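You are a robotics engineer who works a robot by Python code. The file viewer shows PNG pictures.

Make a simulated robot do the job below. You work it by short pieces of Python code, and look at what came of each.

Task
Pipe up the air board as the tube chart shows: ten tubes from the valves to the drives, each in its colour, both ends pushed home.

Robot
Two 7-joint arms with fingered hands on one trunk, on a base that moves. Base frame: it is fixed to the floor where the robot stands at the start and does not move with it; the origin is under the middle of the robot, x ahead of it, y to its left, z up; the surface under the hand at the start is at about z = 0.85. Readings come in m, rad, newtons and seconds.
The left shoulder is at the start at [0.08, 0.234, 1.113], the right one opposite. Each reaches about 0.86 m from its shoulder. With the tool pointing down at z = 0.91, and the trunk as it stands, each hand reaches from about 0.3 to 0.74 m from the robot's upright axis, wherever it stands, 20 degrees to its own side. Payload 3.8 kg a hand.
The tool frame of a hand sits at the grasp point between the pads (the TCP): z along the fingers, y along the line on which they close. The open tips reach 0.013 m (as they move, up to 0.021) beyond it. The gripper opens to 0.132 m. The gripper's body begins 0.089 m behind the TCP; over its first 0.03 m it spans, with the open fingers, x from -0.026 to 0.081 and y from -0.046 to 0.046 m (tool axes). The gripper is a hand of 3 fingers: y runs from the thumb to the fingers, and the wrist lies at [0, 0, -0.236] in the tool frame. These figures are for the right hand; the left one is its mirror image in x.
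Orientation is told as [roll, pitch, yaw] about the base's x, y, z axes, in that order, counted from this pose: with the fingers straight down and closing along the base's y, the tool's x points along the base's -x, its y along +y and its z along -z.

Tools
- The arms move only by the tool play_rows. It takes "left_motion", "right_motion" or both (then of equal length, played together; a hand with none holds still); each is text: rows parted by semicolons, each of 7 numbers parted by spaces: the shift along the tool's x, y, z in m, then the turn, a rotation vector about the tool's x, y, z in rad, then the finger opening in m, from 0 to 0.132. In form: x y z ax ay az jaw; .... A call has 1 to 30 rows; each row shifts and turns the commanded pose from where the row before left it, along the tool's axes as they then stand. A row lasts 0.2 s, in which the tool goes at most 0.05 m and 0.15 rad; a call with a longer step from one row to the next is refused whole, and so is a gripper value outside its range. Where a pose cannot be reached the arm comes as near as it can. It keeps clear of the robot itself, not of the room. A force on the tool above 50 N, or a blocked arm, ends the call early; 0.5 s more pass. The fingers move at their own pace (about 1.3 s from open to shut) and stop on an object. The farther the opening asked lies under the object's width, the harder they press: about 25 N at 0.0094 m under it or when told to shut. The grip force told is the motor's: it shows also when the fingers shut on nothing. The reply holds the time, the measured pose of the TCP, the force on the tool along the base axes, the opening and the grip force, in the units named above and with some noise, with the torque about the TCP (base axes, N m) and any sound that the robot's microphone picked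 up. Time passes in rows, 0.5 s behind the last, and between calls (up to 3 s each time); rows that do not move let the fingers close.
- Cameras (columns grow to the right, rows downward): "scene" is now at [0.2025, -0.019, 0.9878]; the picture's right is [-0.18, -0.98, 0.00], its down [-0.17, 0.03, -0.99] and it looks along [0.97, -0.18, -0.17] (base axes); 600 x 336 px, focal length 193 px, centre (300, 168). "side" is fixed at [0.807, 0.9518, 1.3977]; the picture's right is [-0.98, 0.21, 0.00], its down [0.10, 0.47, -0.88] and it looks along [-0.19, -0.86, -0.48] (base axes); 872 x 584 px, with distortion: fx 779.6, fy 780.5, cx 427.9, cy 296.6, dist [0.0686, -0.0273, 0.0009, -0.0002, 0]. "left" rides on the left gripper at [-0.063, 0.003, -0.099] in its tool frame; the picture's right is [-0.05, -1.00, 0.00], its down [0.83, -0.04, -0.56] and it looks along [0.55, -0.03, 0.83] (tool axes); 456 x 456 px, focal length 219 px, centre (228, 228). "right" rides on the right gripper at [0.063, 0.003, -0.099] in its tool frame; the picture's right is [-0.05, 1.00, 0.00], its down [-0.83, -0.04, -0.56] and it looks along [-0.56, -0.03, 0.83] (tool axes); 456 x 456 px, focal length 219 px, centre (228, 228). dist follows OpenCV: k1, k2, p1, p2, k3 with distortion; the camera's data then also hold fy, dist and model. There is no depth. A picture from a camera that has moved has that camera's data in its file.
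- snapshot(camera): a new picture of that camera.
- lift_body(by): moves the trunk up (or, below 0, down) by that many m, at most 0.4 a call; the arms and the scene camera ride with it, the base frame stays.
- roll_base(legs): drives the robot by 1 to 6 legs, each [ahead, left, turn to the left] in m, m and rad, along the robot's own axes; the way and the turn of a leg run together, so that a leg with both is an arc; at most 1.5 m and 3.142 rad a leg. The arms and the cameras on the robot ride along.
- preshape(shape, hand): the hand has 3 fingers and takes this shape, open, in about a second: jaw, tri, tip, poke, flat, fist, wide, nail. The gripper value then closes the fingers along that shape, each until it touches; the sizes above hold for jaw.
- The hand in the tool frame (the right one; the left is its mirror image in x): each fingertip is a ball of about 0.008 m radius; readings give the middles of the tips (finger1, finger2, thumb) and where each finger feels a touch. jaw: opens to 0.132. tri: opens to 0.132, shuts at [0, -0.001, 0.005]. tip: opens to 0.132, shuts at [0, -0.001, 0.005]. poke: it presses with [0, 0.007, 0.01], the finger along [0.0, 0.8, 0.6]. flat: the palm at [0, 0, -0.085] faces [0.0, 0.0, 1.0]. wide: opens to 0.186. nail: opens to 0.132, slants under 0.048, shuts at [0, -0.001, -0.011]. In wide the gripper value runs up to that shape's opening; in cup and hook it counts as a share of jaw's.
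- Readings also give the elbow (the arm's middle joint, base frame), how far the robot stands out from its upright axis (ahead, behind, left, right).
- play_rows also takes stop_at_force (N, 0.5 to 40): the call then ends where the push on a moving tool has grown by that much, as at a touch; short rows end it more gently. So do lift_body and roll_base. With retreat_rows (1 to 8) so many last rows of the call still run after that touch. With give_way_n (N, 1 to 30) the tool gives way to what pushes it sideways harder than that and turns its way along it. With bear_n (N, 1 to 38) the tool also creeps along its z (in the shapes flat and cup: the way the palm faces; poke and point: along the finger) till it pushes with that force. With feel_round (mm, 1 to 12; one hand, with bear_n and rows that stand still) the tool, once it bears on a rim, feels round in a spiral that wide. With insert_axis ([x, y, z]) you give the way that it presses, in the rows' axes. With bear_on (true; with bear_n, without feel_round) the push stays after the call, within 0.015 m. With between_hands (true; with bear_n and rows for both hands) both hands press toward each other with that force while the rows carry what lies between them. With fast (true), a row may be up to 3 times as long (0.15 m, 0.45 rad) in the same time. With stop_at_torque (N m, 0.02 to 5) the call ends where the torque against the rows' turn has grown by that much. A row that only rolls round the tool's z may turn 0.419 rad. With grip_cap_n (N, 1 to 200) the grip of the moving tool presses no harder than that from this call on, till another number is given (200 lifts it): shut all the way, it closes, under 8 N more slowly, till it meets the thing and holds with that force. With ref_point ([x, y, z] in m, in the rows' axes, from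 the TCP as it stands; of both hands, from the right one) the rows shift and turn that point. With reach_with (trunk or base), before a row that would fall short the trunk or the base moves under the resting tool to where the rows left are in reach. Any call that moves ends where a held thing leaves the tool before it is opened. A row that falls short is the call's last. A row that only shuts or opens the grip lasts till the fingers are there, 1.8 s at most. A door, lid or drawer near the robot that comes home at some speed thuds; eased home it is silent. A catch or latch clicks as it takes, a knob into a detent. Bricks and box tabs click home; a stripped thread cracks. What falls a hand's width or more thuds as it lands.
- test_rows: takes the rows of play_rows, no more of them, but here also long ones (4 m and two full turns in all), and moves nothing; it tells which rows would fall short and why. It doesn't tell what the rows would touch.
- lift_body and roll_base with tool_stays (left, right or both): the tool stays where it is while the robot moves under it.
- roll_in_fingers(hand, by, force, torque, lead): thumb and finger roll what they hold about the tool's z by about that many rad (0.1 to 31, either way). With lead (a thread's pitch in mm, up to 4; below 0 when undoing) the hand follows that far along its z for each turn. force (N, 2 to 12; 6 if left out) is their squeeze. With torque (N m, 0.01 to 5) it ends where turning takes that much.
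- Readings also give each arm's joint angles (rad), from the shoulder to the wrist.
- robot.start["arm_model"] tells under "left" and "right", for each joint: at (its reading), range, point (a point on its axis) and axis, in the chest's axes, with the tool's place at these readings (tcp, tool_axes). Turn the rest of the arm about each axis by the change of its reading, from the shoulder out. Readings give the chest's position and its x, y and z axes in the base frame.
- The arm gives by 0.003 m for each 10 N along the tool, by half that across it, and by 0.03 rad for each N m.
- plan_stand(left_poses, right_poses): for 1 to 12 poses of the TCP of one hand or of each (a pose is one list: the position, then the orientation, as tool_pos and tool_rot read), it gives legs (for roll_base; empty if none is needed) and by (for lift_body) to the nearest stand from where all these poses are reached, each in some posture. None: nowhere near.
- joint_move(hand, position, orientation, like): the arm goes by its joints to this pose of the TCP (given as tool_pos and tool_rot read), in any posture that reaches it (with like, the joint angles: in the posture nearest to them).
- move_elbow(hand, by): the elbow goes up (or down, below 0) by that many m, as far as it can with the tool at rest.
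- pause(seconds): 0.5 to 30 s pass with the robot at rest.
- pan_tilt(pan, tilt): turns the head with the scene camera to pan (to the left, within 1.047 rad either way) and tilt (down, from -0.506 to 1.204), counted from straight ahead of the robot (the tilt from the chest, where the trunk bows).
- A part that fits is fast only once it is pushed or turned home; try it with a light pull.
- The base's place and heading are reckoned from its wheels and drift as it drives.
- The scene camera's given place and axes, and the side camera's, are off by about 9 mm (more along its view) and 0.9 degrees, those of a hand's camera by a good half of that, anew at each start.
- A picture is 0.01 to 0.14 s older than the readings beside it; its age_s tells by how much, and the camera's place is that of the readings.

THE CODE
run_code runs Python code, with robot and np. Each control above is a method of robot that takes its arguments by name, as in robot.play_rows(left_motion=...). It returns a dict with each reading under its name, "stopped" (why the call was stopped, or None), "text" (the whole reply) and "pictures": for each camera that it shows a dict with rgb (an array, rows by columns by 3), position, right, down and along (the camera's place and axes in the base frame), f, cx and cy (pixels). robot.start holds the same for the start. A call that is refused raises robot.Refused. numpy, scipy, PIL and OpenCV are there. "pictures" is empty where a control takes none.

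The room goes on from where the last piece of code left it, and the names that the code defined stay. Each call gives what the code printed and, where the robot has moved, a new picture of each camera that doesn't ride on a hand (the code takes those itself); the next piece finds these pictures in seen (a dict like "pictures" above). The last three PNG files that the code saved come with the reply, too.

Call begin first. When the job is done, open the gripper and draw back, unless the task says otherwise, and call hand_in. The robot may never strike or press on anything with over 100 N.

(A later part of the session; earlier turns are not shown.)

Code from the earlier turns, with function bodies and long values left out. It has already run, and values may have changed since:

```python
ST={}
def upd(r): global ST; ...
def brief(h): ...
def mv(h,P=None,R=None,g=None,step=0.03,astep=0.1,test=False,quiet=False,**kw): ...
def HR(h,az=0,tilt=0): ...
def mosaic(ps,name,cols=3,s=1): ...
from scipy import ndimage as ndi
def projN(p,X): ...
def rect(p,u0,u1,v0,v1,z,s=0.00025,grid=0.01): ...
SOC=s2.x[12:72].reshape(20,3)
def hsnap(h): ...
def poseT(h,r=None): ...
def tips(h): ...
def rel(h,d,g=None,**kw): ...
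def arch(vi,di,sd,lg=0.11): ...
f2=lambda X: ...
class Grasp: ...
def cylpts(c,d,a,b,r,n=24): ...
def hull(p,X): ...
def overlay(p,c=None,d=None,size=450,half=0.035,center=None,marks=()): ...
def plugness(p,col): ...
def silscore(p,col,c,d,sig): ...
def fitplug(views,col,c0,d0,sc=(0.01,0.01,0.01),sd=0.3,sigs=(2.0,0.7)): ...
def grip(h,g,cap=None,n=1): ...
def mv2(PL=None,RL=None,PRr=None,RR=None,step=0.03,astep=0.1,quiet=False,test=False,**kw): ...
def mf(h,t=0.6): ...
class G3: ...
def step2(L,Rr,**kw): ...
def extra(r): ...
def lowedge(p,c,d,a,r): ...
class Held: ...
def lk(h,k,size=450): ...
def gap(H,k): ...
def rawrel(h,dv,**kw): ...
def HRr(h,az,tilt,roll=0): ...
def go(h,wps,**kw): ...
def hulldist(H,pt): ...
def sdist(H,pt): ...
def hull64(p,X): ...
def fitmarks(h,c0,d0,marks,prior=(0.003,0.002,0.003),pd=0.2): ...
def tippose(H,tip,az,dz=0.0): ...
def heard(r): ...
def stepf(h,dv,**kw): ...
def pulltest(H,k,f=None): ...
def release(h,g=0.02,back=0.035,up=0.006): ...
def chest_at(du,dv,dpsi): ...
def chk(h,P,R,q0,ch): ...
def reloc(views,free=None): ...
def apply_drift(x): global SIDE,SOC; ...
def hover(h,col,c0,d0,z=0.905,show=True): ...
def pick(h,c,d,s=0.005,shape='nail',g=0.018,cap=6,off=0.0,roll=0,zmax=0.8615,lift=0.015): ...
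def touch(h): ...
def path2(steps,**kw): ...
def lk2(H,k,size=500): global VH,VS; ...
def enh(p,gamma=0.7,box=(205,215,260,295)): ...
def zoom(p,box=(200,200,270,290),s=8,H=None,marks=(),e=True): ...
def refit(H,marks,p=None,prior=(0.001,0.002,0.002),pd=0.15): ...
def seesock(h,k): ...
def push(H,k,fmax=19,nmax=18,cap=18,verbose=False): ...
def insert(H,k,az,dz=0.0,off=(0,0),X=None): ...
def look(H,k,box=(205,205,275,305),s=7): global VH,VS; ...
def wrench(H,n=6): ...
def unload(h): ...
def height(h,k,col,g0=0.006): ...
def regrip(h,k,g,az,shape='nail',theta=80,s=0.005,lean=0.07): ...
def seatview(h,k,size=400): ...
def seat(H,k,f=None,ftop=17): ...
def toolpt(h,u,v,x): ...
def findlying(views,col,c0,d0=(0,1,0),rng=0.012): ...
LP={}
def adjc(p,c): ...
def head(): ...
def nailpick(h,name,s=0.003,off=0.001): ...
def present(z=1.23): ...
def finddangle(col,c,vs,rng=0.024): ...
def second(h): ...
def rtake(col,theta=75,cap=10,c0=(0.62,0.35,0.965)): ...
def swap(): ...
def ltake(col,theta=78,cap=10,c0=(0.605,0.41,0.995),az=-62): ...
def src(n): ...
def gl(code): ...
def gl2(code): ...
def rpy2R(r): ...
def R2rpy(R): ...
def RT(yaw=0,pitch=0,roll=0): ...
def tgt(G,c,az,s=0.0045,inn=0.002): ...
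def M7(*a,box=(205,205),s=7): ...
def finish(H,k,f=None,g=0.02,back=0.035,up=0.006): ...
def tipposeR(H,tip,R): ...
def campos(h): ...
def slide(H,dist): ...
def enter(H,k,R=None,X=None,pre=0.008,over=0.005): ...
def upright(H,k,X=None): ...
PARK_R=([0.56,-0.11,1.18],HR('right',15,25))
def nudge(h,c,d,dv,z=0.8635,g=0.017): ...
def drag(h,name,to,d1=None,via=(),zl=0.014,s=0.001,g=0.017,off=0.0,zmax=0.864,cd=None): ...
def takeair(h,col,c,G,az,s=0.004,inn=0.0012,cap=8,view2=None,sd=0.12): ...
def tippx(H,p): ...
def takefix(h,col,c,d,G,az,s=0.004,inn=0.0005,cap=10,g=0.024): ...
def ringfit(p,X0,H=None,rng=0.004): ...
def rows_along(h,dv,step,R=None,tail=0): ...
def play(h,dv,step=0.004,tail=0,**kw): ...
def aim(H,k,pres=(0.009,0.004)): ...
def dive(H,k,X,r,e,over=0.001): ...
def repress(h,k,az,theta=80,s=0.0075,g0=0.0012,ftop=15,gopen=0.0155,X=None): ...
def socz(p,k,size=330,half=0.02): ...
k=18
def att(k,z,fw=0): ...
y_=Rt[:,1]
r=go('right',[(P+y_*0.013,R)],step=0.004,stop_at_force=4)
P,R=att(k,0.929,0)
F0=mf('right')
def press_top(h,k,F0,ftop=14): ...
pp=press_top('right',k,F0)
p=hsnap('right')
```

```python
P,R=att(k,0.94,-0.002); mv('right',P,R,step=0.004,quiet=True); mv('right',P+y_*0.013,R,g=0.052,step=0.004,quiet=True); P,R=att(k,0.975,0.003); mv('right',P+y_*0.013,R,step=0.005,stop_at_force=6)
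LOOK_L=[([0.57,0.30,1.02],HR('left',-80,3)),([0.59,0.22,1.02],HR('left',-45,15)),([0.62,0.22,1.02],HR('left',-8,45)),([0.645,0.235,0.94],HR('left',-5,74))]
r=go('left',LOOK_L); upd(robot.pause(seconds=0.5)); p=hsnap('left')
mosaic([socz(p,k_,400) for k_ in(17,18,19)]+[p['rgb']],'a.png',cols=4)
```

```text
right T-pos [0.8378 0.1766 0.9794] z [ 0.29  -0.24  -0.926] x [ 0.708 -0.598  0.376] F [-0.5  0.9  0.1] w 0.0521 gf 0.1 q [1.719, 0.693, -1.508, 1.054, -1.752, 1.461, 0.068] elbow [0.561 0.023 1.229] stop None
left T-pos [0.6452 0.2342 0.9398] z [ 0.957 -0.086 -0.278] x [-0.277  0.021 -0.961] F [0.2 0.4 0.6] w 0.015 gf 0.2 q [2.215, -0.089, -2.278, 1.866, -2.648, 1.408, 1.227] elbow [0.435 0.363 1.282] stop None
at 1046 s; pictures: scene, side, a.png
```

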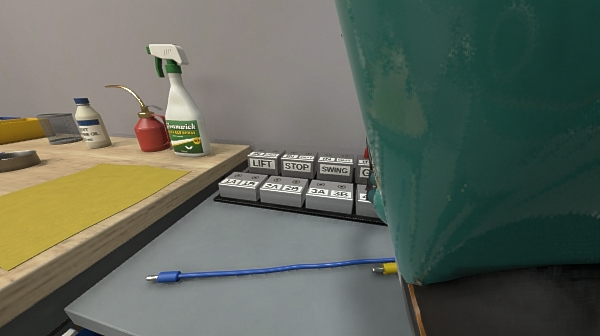

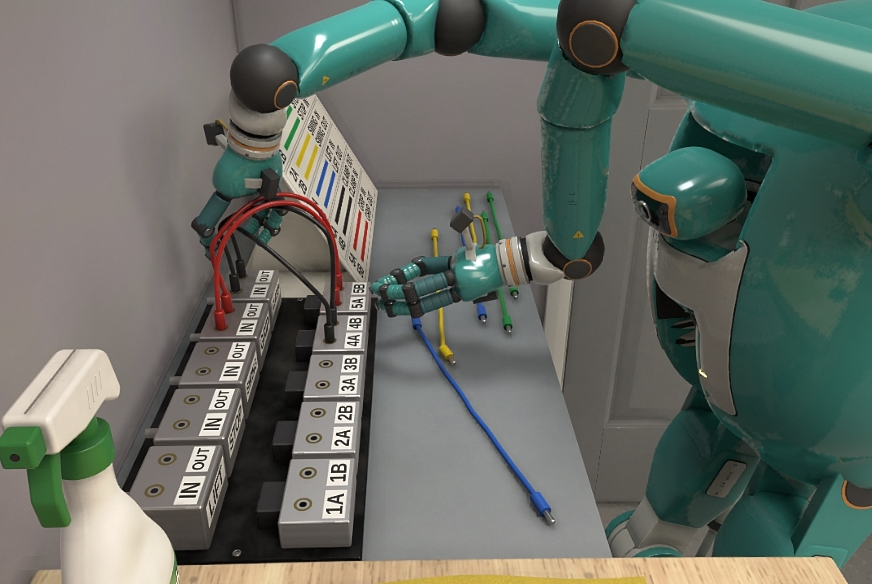

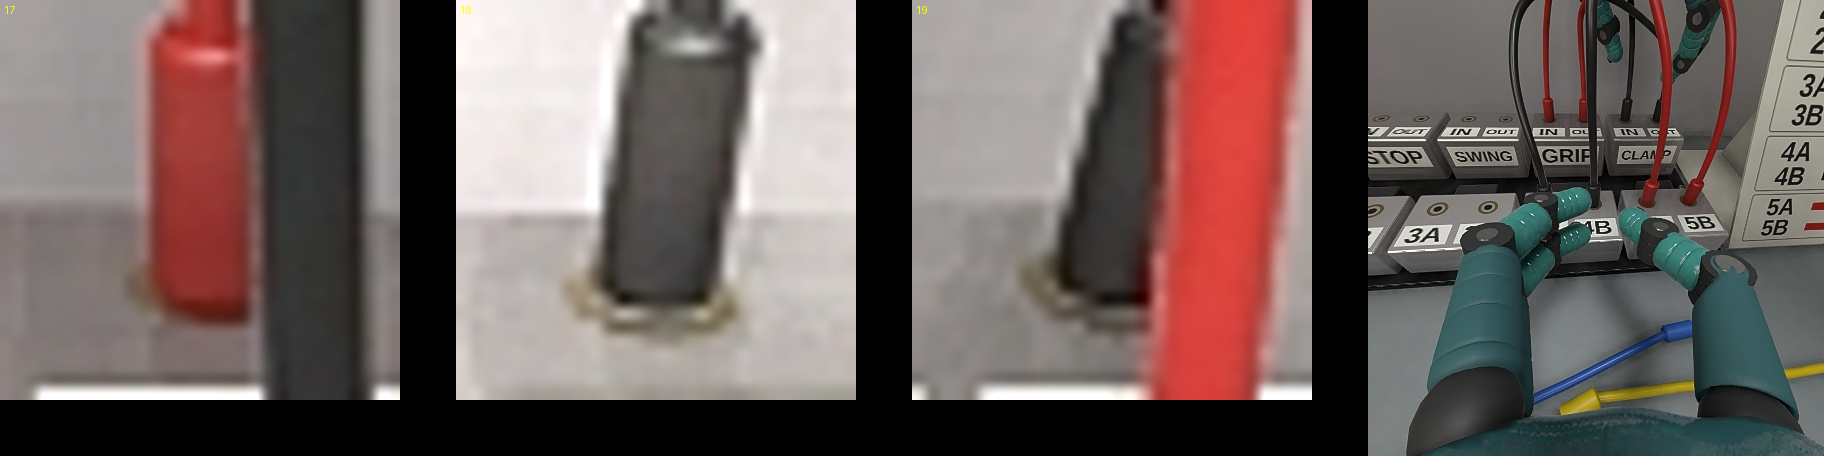

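```python
r=go('left',[([0.645,0.215,0.94],HR('left',-5,74))]); upd(robot.pause(seconds=0.5)); pl0=hsnap('left')
P,R=att(k,0.942,-0.002); mv('right',P+y_*0.012,R,step=0.004,stop_at_force=7,quiet=True)
P,R=att(k,0.940,-0.003); mv('right',P+y_*0.006,R,g=0.034,step=0.003,quiet=True)
P,R=att(k,0.937,-0.002); mv('right',P-y_*0.0,R,g=0.018,step=0.003,quiet=True)
P,R=att(k,0.931,0); mv('right',P-y_*0.0,R,step=0.002,stop_at_force=4); F0=mf('right'); print(F0,tips('right')[:,2])
pl1=hsnap('left')
def press_top(h,k,F0,ftop=14,watch=None):
    grip(h,0,6,3); f,_=stepf(h,[0,0,0],grip_cap_n=20); f,_=stepf(h,[0,0,0]); z0=poseT(h)[0][2]; log=[]
    for i in range(12):
        df=f-F0
        if df[2]>ftop-1: break
        f,hd=stepf(h,np.r_[np.clip(df[:2]*0.0002,-0.001,0.001),-min(0.002,(ftop-df[2])*0.0003+0.0003)]); log.append('%.1f:%.0f%s'%((poseT(h)[0][2]-z0)*1000,f[2],hd or ''))
        if not touch(h): break
    print('  press',' '.join(log),f.round(1),touch(h),tips(h)[:,2]); p=hsnap(watch or h)
    for i in range(4):
        df=f-F0
        if abs(df[2])<3: break
        f,_=stepf(h,[0,0,np.clip(df[2]*0.00025,-0.003,0.004)])
    grip(h,0.018,200,3); return p
pl2=press_top('right',k,F0,16,'left'); pl3=hsnap('left')
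mosaic([socz(q,18,400) for q in(pl0,pl1,pl2,pl3)],'a.png',cols=4)
```

```text
left T-pos [0.6448 0.2154 0.9413] z [ 0.959 -0.079 -0.273] x [-0.272  0.023 -0.962] F [-0.2  0.5 -0.1] w 0.015 gf 0.0 q [2.215, -0.12, -2.243, 1.813, -2.608, 1.405, 1.185] elbow [0.428 0.353 1.277] stop None
right T-pos [0.8448 0.1886 0.935 ] z [ 0.287 -0.237 -0.928] x [ 0.715 -0.592  0.372] F [0.4 1.3 2. ] w 0.0128 gf 0.4 q [1.66, 0.609, -1.524, 0.951, -1.777, 1.395, 0.047] elbow [0.558 0.04  1.201] stop None
[-0.0976  0.7151  2.31  ] [0.9352 0.9254 0.9312]
  grip right w 0.0106 gf 6.1 touch [[0.0058, 0.0082, 0.0044], [-0.0059, 0.0065, 0.0104], [0.0007, -0.0033, 0.0029]] tips [[0.012, 0.0116, 0.0044], [-0.0115, 0.0105, 0.0038], [0.0008, -0.0094, 0.0019]]
  press -0.3:6 -1.1:8 -1.9:11 -2.3:12 -2.6:17 -2.5:16 -2.7:17 -2.5:17 -2.4:18 [-1.5  1.  18.4] [[0.0073, 0.0071, 0.0036], [-0.0072, 0.0066, 0.0131], [0.0002, -0.0015, 0.0023]] [0.9333 0.9258 0.931 ]
  grip right w 0.016 gf 1.4 touch [[0.0072, 0.0073, 0.0043], None, [0.0011, -0.004, 0.0021]] tips [[0.0117, 0.0114, 0.003], [-0.012, 0.0111, 0.0026], [-0.0004, -0.0113, 0.0002]]
at 1067 s; pictures: scene, side, a.png
```

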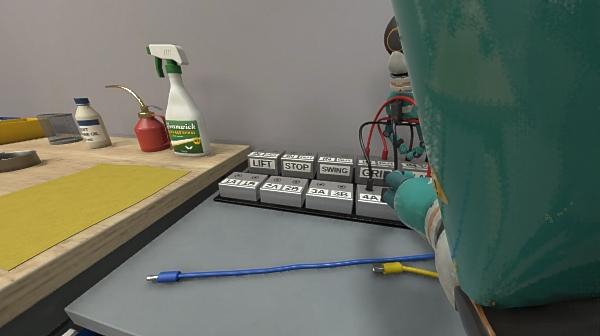

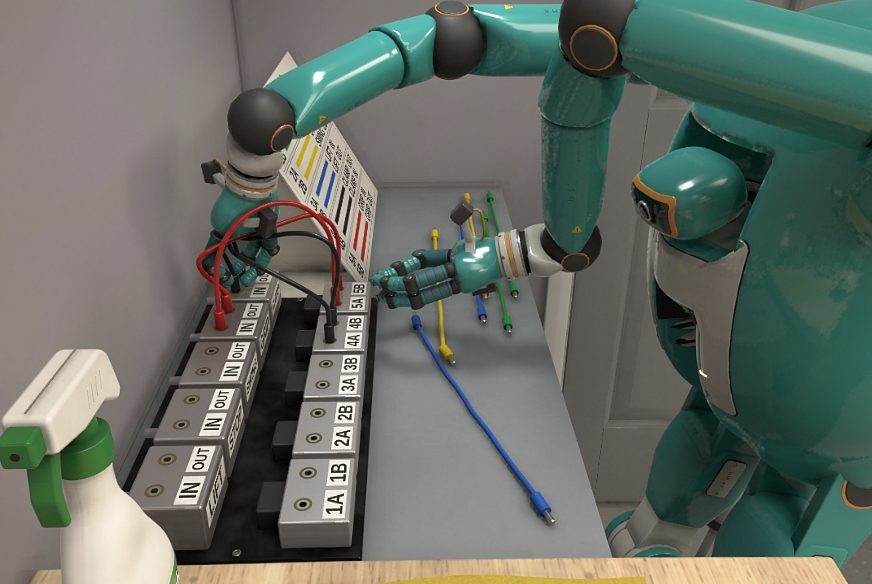

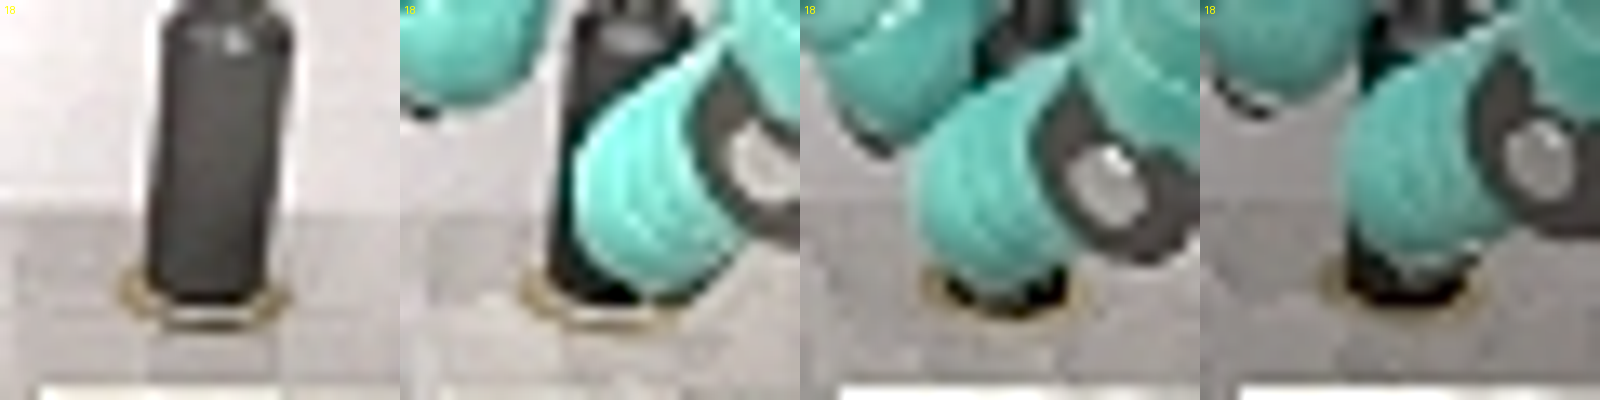

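```python
grip('right',0.024,200,3); print(mf('right'))
P,R=att(18,0.942,-0.002); mv('right',P+y_*0.003,R,step=0.004,quiet=True); mv('right',P+y_*0.013,R,g=0.052,step=0.004,quiet=True)
P,R=att(18,0.958,0.0); mv('right',P+y_*0.013,R,step=0.005,stop_at_force=6,quiet=True)
P,R=att(18,0.958,0.022); mv('right',P+y_*0.014,R,step=0.004,stop_at_force=5); print(extra(ST))
k=19
if not ST['stopped']:
    P,R=att(k,0.955,0.0); mv('right',P-y_*0.004,R,g=0.03,step=0.003,quiet=True); print(mf('right'))
    P,R=att(k,0.945,0.0); mv('right',P,R,g=0.019,step=0.003,quiet=True)
    P,R=att(k,0.931,0); mv('right',P,R,step=0.002,stop_at_force=4); F0=mf('right'); print(F0,tips('right')[:,2],touch('right'))
p=hsnap('right'); pl1=hsnap('left')
mosaic([p['rgb'],zoom(p,(190,170,290,270),4,marks=[SOC[k]+[0,0,0.023]]),socz(pl1,18,400),socz(pl1,19,400)],'a.png',cols=4)
```

```text
grip right w 0.0245 gf 0.2 touch None tips [[0.0123, 0.0198, 0.005], [-0.0119, 0.0218, 0.0063], [0.0004, -0.0216, 0.0037]]
[-0.0316  0.545   1.95  ]
  ! ['stopped in row 4 (right hand): the held thing left the tool; the commanded pose is now the measured one']
right T-pos [0.8412 0.1737 0.9617] z [ 0.29  -0.239 -0.927] x [ 0.709 -0.596  0.376] F [-1.1 -1.4  1. ] w 0.0533 gf 0.0 q [1.691, 0.681, -1.513, 1.033, -1.766, 1.431, 0.059] elbow [0.565 0.022 1.221] stop stopped in row 4 (right hand): the held thing left the tool; the commanded pose is now the measured one
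['stopped in row 4 (right hand): the held thing left the tool; the commanded pose is now the measured one']
at 1073 s; pictures: scene, side, a.png
```

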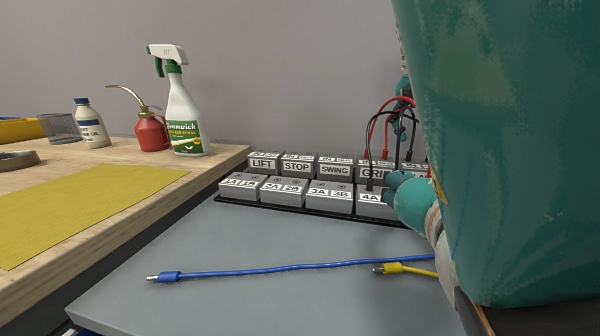

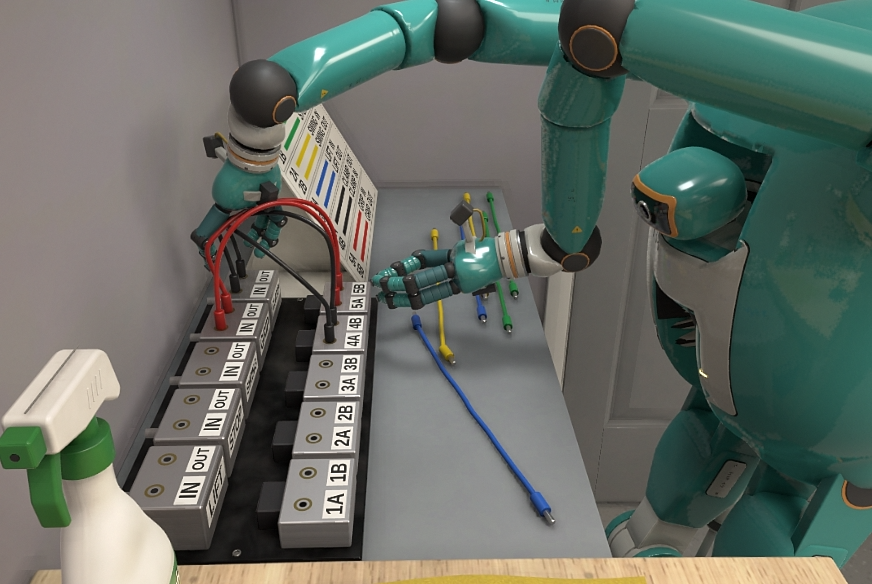

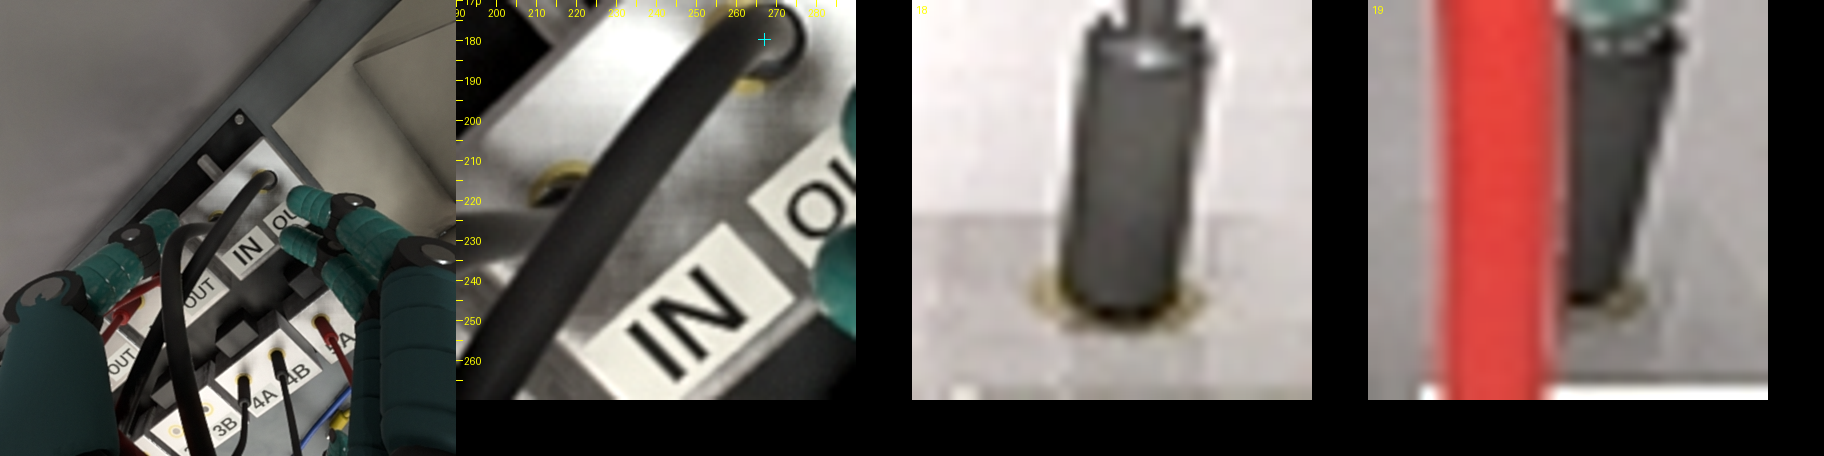

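```python
P,R=att(18,0.995,0.006); mv('right',P+y_*0.013,R,step=0.005,quiet=True); print(extra(ST))
P,R=att(18,0.995,0.024); mv('right',P+y_*0.016,R,step=0.005,stop_at_force=4,quiet=True); print(extra(ST))
az=-48; Rt=HR('right',az,22); a_=np.array([np.cos(np.radians(az)),np.sin(np.radians(az)),0]); y_=Rt[:,1]
P,R=att(19,0.99,0.002); mv('right',P-y_*0.004,R,g=0.03,step=0.004,astep=0.03,stop_at_force=4); upd(robot.pause(seconds=0.5))
mosaic([hsnap('right'),hsnap('left')],'a.png',s=1.5)
```

```text
[]
[]
right T-pos [0.8511 0.1466 0.9928] z [ 0.247 -0.278 -0.928] x [ 0.622 -0.689  0.372] F [ 0.6  0.1 -0.2] w 0.0293 gf 0.1 q [1.728, 0.686, -1.501, 0.929, -1.731, 1.51, 0.073] elbow [0.561 0.023 1.23 ] stop None
at 1078 s; pictures: scene, side, a.png
```

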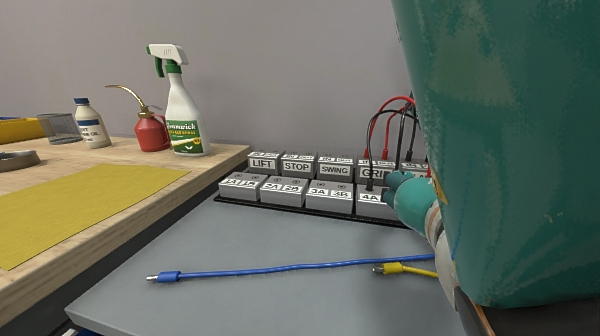

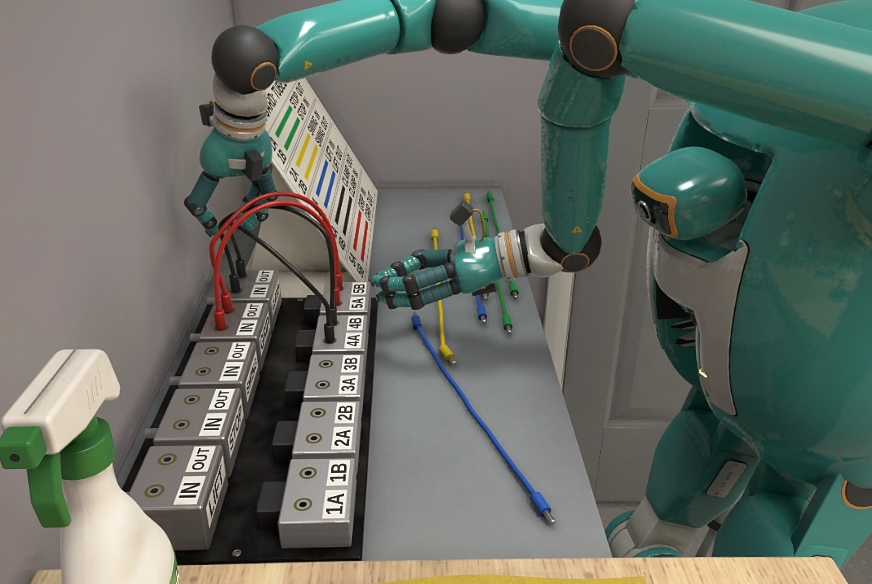

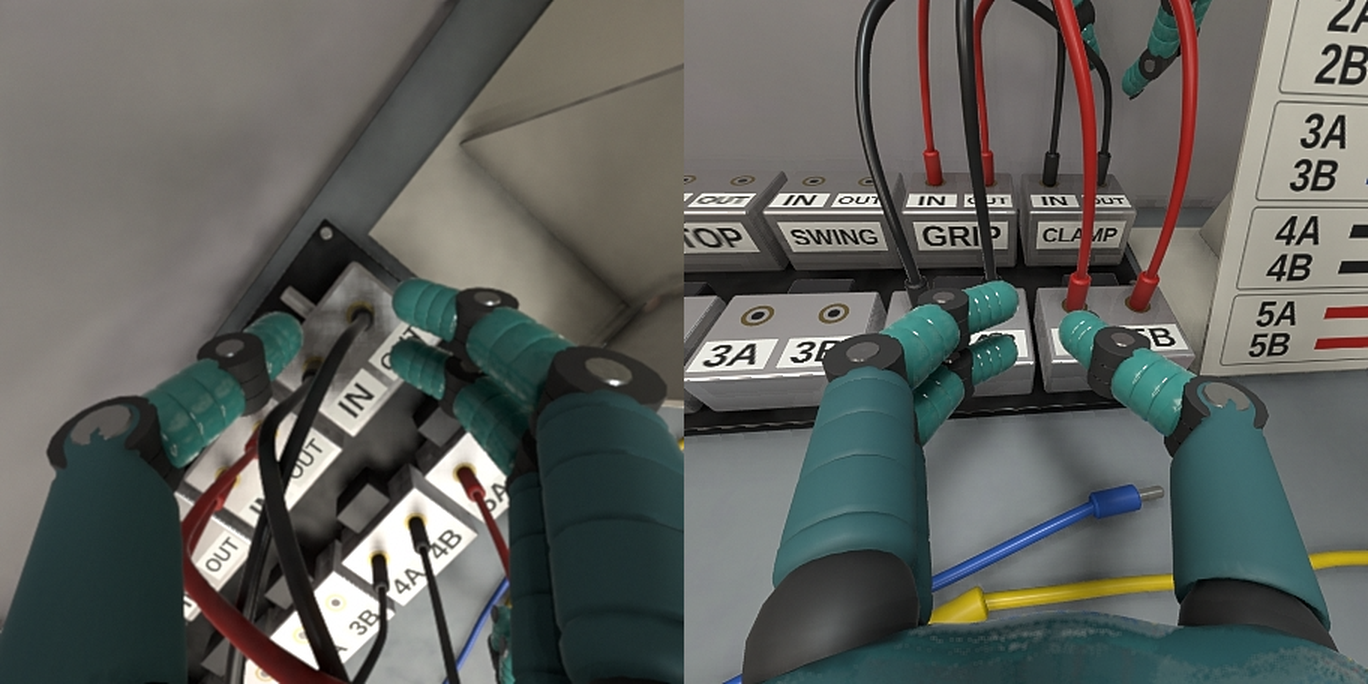

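```python
P,R=att(19,0.95,0.0); mv('right',P-y_*0.002,R,step=0.004,stop_at_force=7,quiet=True); print(extra(ST))
P,R=att(19,0.945,0.0); mv('right',P,R,g=0.019,step=0.003,quiet=True); print(extra(ST))
P,R=att(19,0.931,0); mv('right',P,R,step=0.002,stop_at_force=4); F0=mf('right'); print(F0,tips('right')[:,2],touch('right'))
r=go('left',[([0.645,0.228,0.94],HR('left',-5,74))]); upd(robot.pause(seconds=0.5))
p=hsnap('right'); pl1=hsnap('left')
mosaic([p['rgb'],zoom(p,(190,170,290,270),4,marks=[SOC[k]+[0,0,0.023]]),pl1['rgb'],socz(pl1,19,400)],'a.png',cols=4)
```

```text
[]
[]
right T-pos [0.8461 0.1456 0.9367] z [ 0.253 -0.277 -0.927] x [ 0.62  -0.689  0.375] F [1.1 0.  1.4] w 0.0189 gf 0.0 q [1.646, 0.679, -1.525, 0.976, -1.773, 1.428, 0.14] elbow [0.564 0.019 1.204] stop None
[ 0.0052 -0.1725  1.88  ] [0.9363 0.9271 0.933 ] None
left T-pos [0.6446 0.2283 0.9404] z [ 0.958 -0.081 -0.274] x [-0.273  0.021 -0.962] F [0.8 0.2 0. ] w 0.015 gf 0.2 q [2.211, -0.099, -2.26, 1.847, -2.632, 1.414, 1.206] elbow [0.43  0.363 1.281] stop None
at 1085 s; pictures: scene, side, a.png
```

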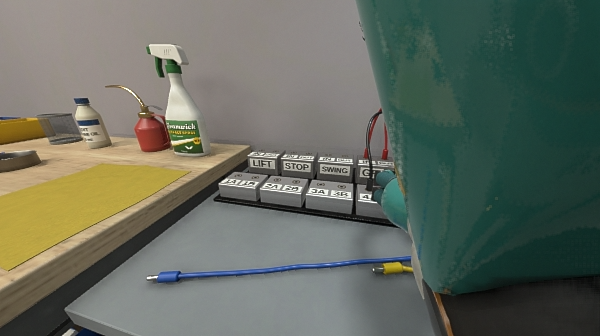

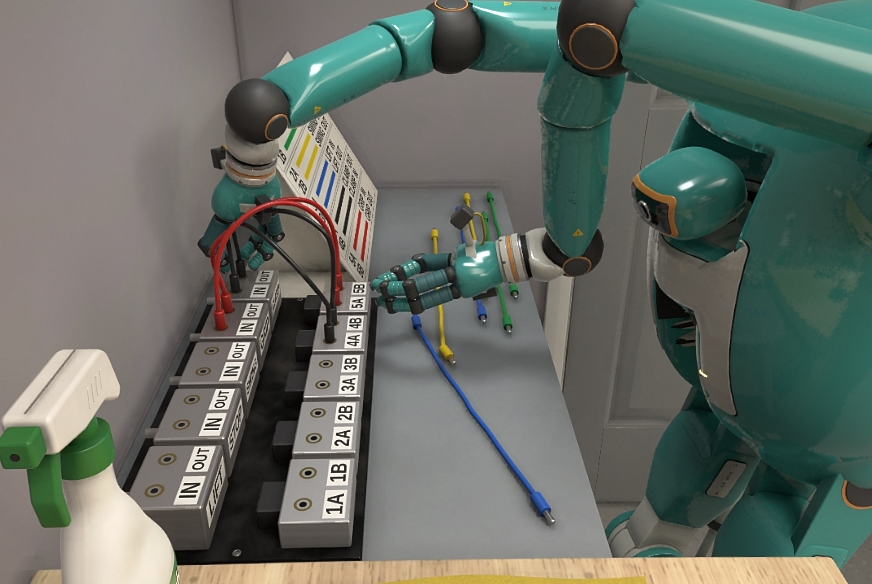

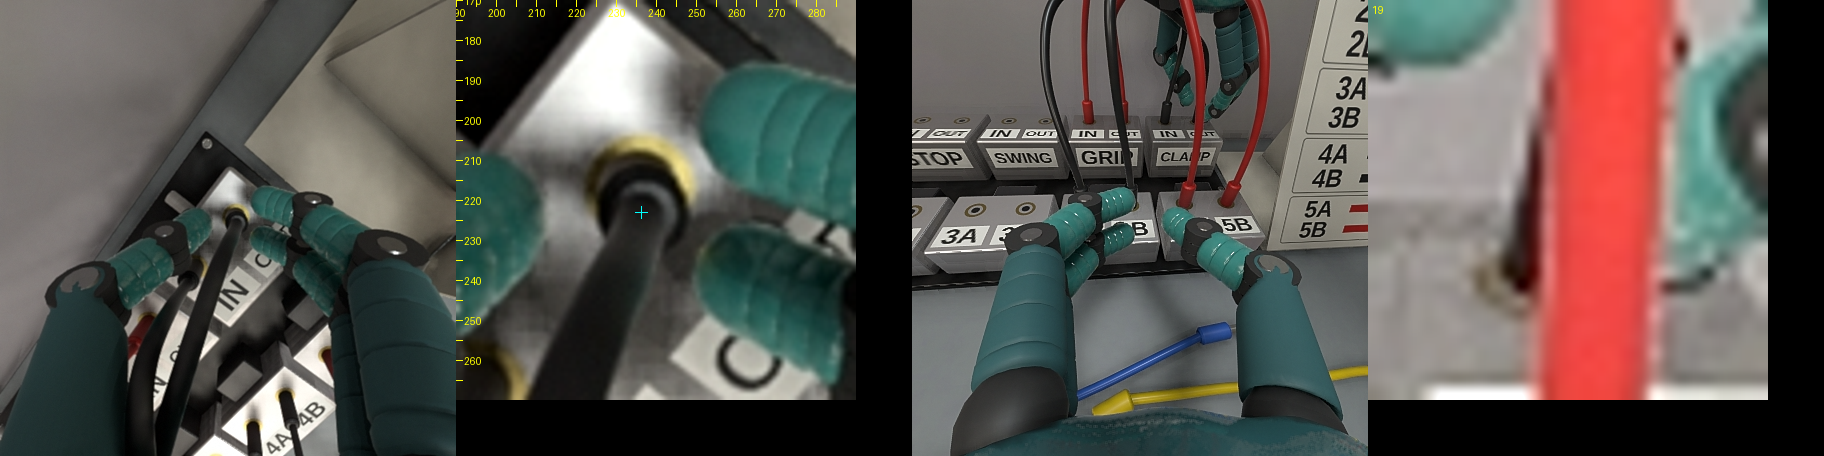

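```python
rawrel('right',np.array([0,0,-0.0012])-y_*0.0012)
press_top('right',19,F0,16); grip('right',0.026,200,4); print(touch('right'))
P,R=att(19,0.985,0.002); mv('right',P-y_*0.003,R,g=0.03,step=0.005,stop_at_force=5)
if not ST['stopped']:
    P,R=att(18,1.04,0.02); mv('right',P,R,g=0.04,step=0.005,stop_at_force=4)
if not ST['stopped']:
    P,R=att(18,1.115,0.005); mv('right',P,R,step=0.005,stop_at_force=4)
r=go('left',[([0.645,0.205,0.94],HR('left',-5,74))]); upd(robot.pause(seconds=0.5)); pl1=hsnap('left')
mosaic([pl1['rgb'],socz(pl1,17,400),socz(pl1,18,400),socz(pl1,19,400)],'a.png',cols=4)
```

```text
grip right w 0.0009 gf 5.7 touch [[0.0064, 0.006, 0.0046], [-0.0072, 0.0075, 0.0124], [0.001, -0.0034, 0.0048]] tips [[0.0127, 0.0093, 0.0062], [-0.0128, 0.0095, 0.006], [0.0004, -0.0102, 0.0033]]
  press 0.2:3 0.2:7 0.3:9 -0.2:12 -1.3:15 -1.9:16 -2.0:16 -2.1:17 [-1.4 -0.3 17.4] [[0.007, 0.0054, 0.0034], [-0.0077, 0.009, 0.013], [0.0002, -0.0012, 0.0033]] [0.9333 0.9217 0.9298]
  grip right w 0.019 gf 0.1 touch None tips [[0.0121, 0.0174, 0.0043], [-0.0118, 0.0168, 0.0048], [0.0003, -0.0184, 0.0043]]
  grip right w 0.0263 gf 0.0 touch None tips [[0.0117, 0.0205, 0.0057], [-0.012, 0.0208, 0.0049], [-0.0005, -0.0232, 0.0039]]
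None
right T-pos [0.8491 0.1473 0.9867] z [ 0.254 -0.28  -0.926] x [ 0.62  -0.688  0.378] F [1.2 0.3 0. ] w 0.0287 gf 0.2 q [1.719, 0.691, -1.503, 0.953, -1.744, 1.501, 0.094] elbow [0.563 0.021 1.229] stop None
right T-pos [0.8592 0.1747 1.0457] z [ 0.254 -0.278 -0.927] x [ 0.621 -0.688  0.376] F [ 0.3 -0.3  0.4] w 0.0383 gf 0.1 q [1.819, 0.581, -1.48, 0.74, -1.712, 1.581, -0.016] elbow [0.556 0.064 1.25 ] stop None
right T-pos [0.8479 0.1829 1.1178] z [ 0.249 -0.279 -0.927] x [ 0.618 -0.691  0.374] F [-0.3 -0.8 -0.3] w 0.0383 gf 0.1 q [1.934, 0.56, -1.461, 0.66, -1.682, 1.695, -0.075] elbow [0.546 0.078 1.289] stop None
left T-pos [0.6445 0.2056 0.9413] z [ 0.958 -0.087 -0.272] x [-0.271  0.025 -0.962] F [-0.1 -0.   0.2] w 0.015 gf 0.0 q [2.213, -0.129, -2.227, 1.794, -2.604, 1.4, 1.164] elbow [0.43  0.355 1.276] stop None
at 1110 s; pictures: scene, side, a.png
```

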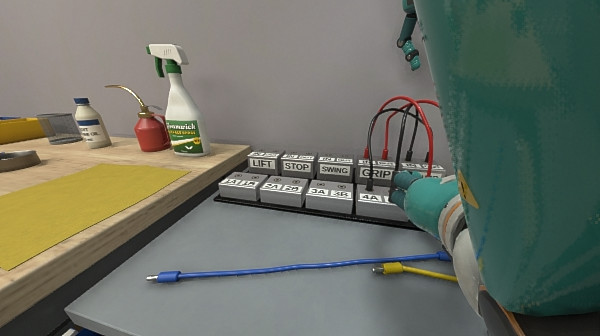

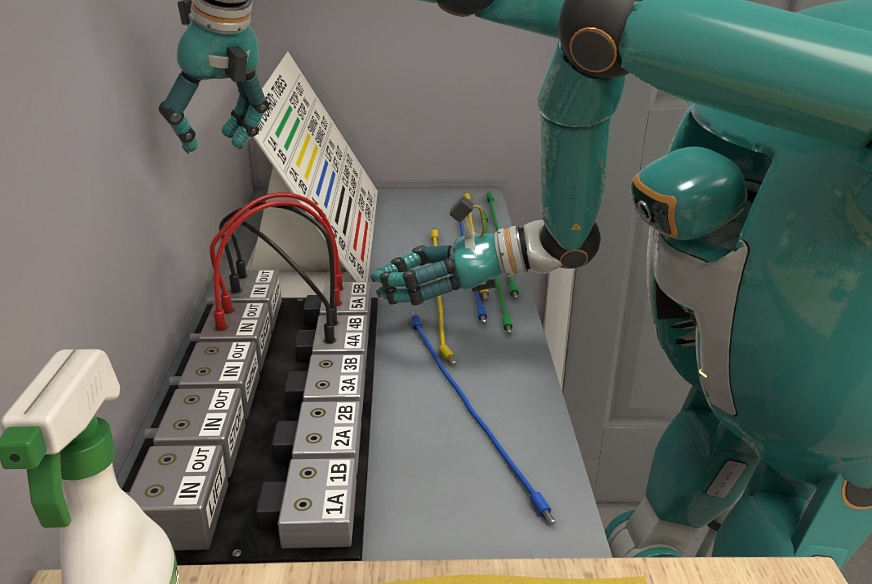

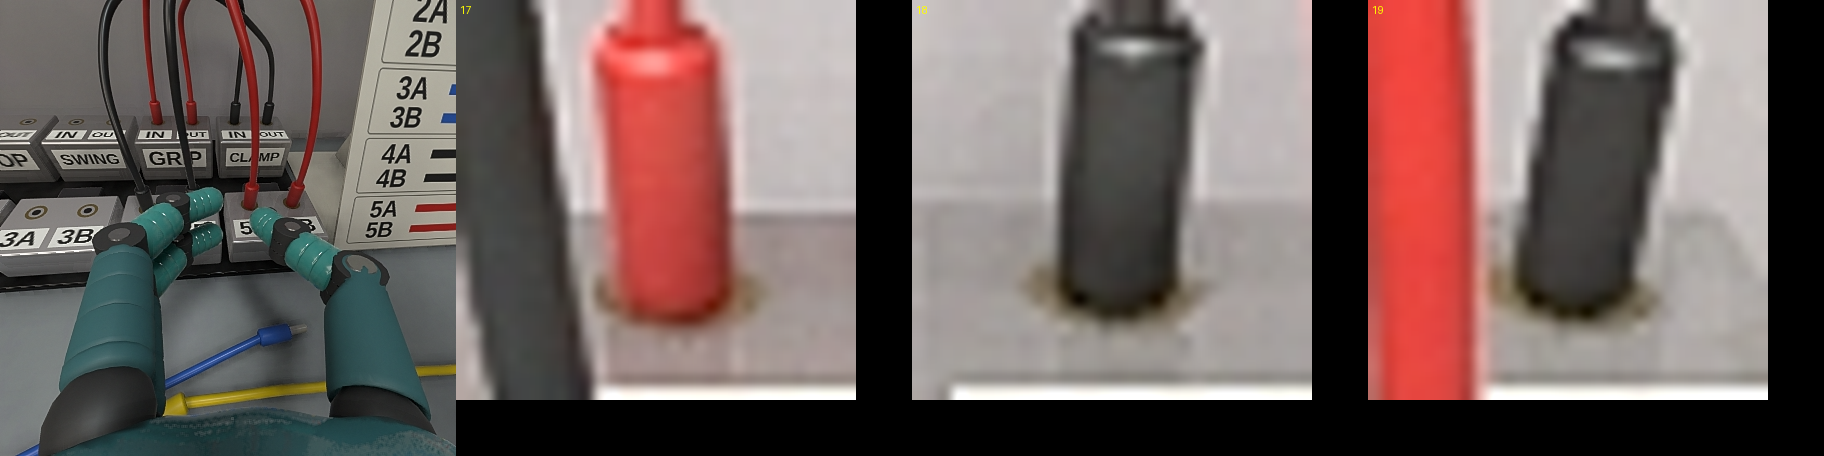

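```python
r=go('right',[([0.76,0.19,1.14],HR('right',-20,24)),([0.62,0.05,1.16],HR('right',10,22)),PARK_R])
r=go('left',[([0.64,0.22,0.98],HR('left',-5,60))]); upd(robot.pause(seconds=0.5)); pl1=hsnap('left')
r=go('left',[([0.62,0.22,1.02],HR('left',-8,45)),([0.59,0.22,1.02],HR('left',-45,15)),([0.54,0.20,0.98],HR('left',-88,0))]); upd(robot.pause(seconds=0.5)); p=hsnap('left')
mosaic([socz(pl1,k_,250) for k_ in(6,7,8,9)],'b.png',cols=4)
im=rect(p,0.42,0.68,0.04,0.34,0.853,s=0.00035,grid=0.02); im.save('a.png')
```

```text
right T-pos [ 0.56   -0.1103  1.1828] z [ 0.409  0.11  -0.906] x [0.877 0.228 0.423] F [0.1 0.9 0.2] w 0.0383 gf 0.1 q [1.868, 2.238, -1.239, 2.159, -1.183, 1.487, -1.232] elbow [ 0.222 -0.276  1.288] stop None
left T-pos [0.6401 0.221  0.9791] z [ 0.86  -0.077 -0.504] x [-0.502  0.047 -0.864] F [-0.1  0.9 -0.1] w 0.015 gf 0.0 q [2.358, 0.096, -2.117, 1.916, -2.424, 1.101, 0.977] elbow [0.42  0.398 1.352] stop None
left T-pos [0.5399 0.1978 0.9791] z [-0.004  0.    -1.   ] x [-0.038  0.999  0.   ] F [-1.4 -0.1 -0.4] w 0.015 gf 0.0 q [2.155, 0.255, -1.712, 1.491, -1.082, 1.164, -1.789] elbow [0.443 0.463 1.323] stop None
at 1121 s; pictures: scene, side, b.png, a.png
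```

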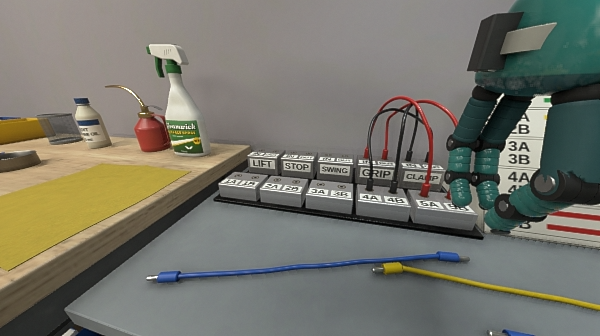

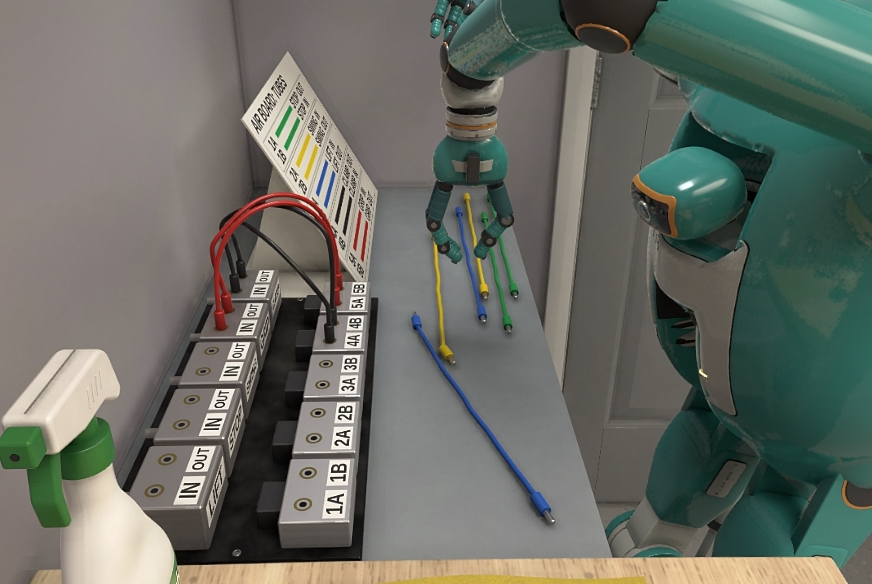

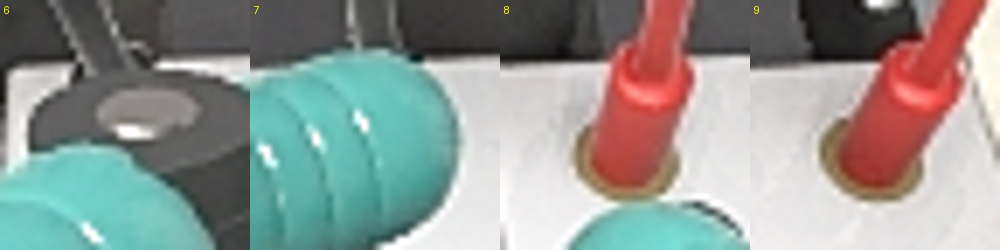

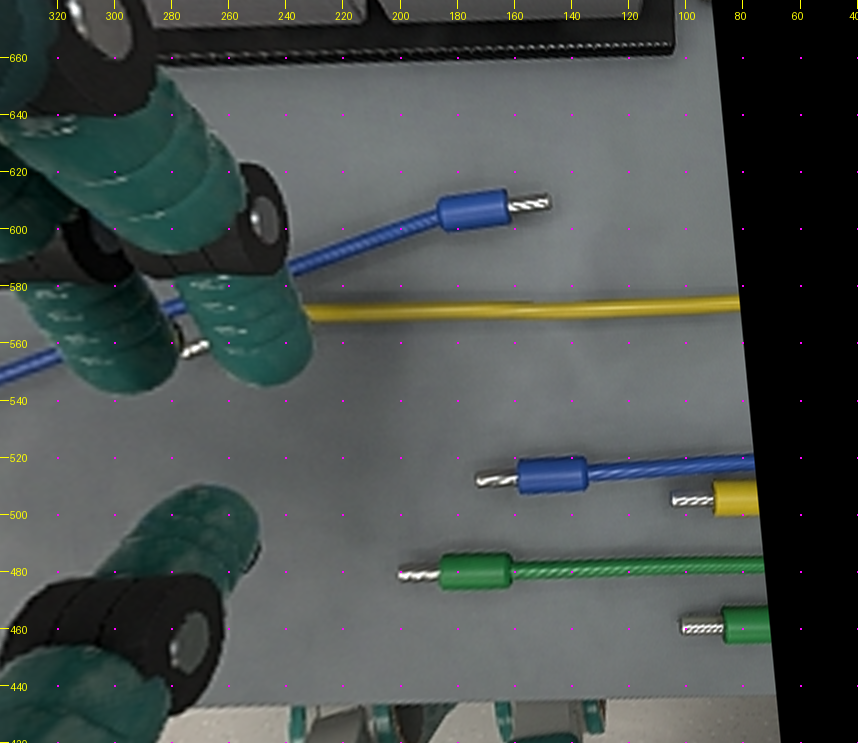

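```python
grip('left',0.026,200,3)
res_=hover('left','yellow',np.array([0.565,0.25]),(-0.35,1),z=0.905,show=False); c,d=res_
p=hsnap('left'); im0=overlay(p,c,d,450,0.05)
def nudge2(h,c,d,legs,g=0.017):
    az=np.degrees(np.arctan2(-d[1],-d[0])); R=HR(h,az,0); M=np.array([0,-0.001,0.0045])
    at=lambda q,z: np.r_[q[:2],z]-R@M
    mv(h,at(c,0.876),R,g=g,step=0.01,quiet=True); q=np.array(c)
    for z,dv in legs:
        mv(h,at(q,z),R,step=0.002,stop_at_force=2,quiet=True); q=q+np.r_[dv,0]
        r=mv(h,at(q,z),R,step=0.004,stop_at_force=4,quiet=True); print('  nudge',r['stopped'],tips(h)[:,2])
    grip(h,0.024,None,2); rel(h,[0,0,0.035],step=0.012,quiet=True); upd(robot.pause(seconds=0.5))
nudge2('left',c,np.array([-0.15,0.99,0]),[(0.8635,(-0.02,0)),(0.8598,(-0.024,0))])
p=hsnap('left'); c,d,scs=findlying([p],'yellow',c+[-0.038,-0.003,0],(-0.4,1,0)); print(c,d,scs); LP['yel1']=('yellow',c,d)
mosaic([im0,overlay(p,c,d,450,0.06)],'a.png')
```

```text
grip left w 0.0255 gf 0.0 touch None tips [[-0.0117, 0.0205, 0.0044], [0.0121, 0.0213, 0.0049], [0.0001, -0.0218, 0.0047]]
left T-pos [0.5681 0.2389 0.9057] z [ 0.002  0.003 -1.   ] x [-0.33   0.944  0.002] F [ 0.5 -0.3 -0.2] w 0.0255 gf 0.0 q [2.058, 0.26, -1.866, 1.478, -1.14, 1.023, -1.562] elbow [0.457 0.477 1.285] stop None
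plug [0.566  0.2502 0.856 ] [-0.3663  0.9305  0.    ] [0.49]
  nudge stopped in row 4 (left hand): the force on the tool changed by as much as was asked; the commanded pose now lies on the row's line, as far along as the tool got [0.8646 0.8645 0.8656]
  nudge stopped in row 2 (left hand): the force on the tool changed by as much as was asked; the commanded pose now lies on the row's line, as far along as the tool got [0.8641 0.864  0.8651]
  grip left w 0.024 gf 0.0 touch None tips [[-0.0125, 0.0188, 0.0053], [0.0116, 0.0201, 0.0051], [0.0001, -0.0215, 0.0038]]
[0.5338 0.2566 0.856 ] [-0.3721  0.9282  0.    ] [0.0]
at 1133 s; pictures: scene, side, a.png
```

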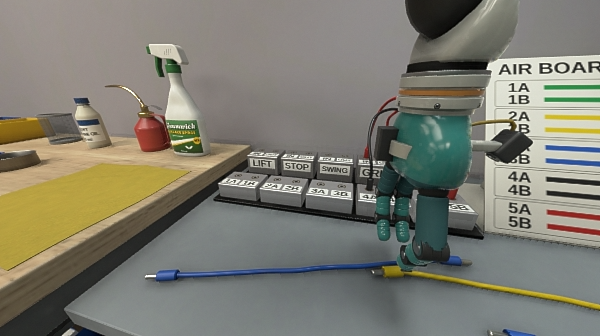

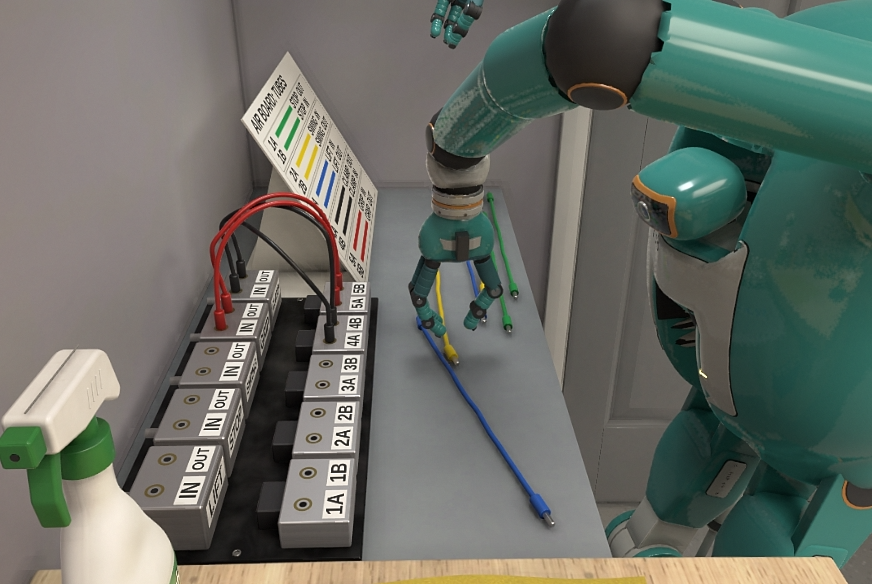

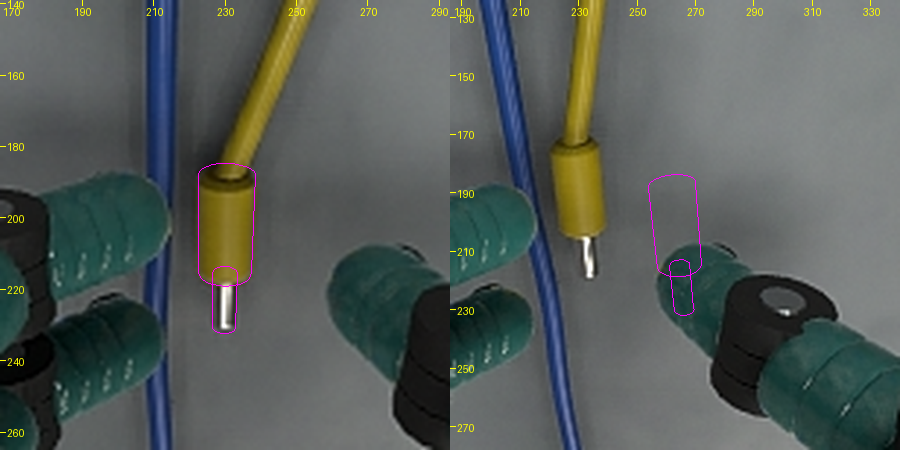

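```python
r=go('left',[([0.55,0.29,0.915],HR('left',-90,0))]); upd(robot.pause(seconds=0.5)); p=hsnap('left')
im=rect(p,0.46,0.66,0.16,0.40,0.853,s=0.0004,grid=0.02); im.save('a.png')
def tubeat(p,col,v,u0,u1):
    us=np.arange(u0,u1,0.0005); uv=projN(p,np.c_[us,np.full_like(us,v),np.full_like(us,0.853)]); w=ndi.map_coordinates(plugness(p,col),[uv[:,1]-0.5,uv[:,0]-0.5],order=1)
    return (us*w).sum()/(w.sum()+1e-9),w.sum()*0.5
print([tubeat(p,'blue',v,0.5,0.62) for v in(0.25,0.28,0.305,0.33)])
```

```text
left T-pos [0.5496 0.2906 0.9145] z [-0.003 -0.005 -1.   ] x [ 0.002  1.    -0.005] F [ 0.3 -0.5  0.3] w 0.0237 gf 0.1 q [2.03, 0.443, -1.841, 1.689, -1.239, 1.025, -1.847] elbow [0.452 0.536 1.297] stop None
[(np.float64(0.5760315491260236), np.float64(6.3262140326040806)), (np.float64(0.5646713545204196), np.float64(6.455396927966904)), (np.float64(0.556565595293275), np.float64(6.347420359851683)), (np.float64(0.5487870668640433), np.float64(6.430156313548377))]
at 1134 s; pictures: scene, side, a.png
```

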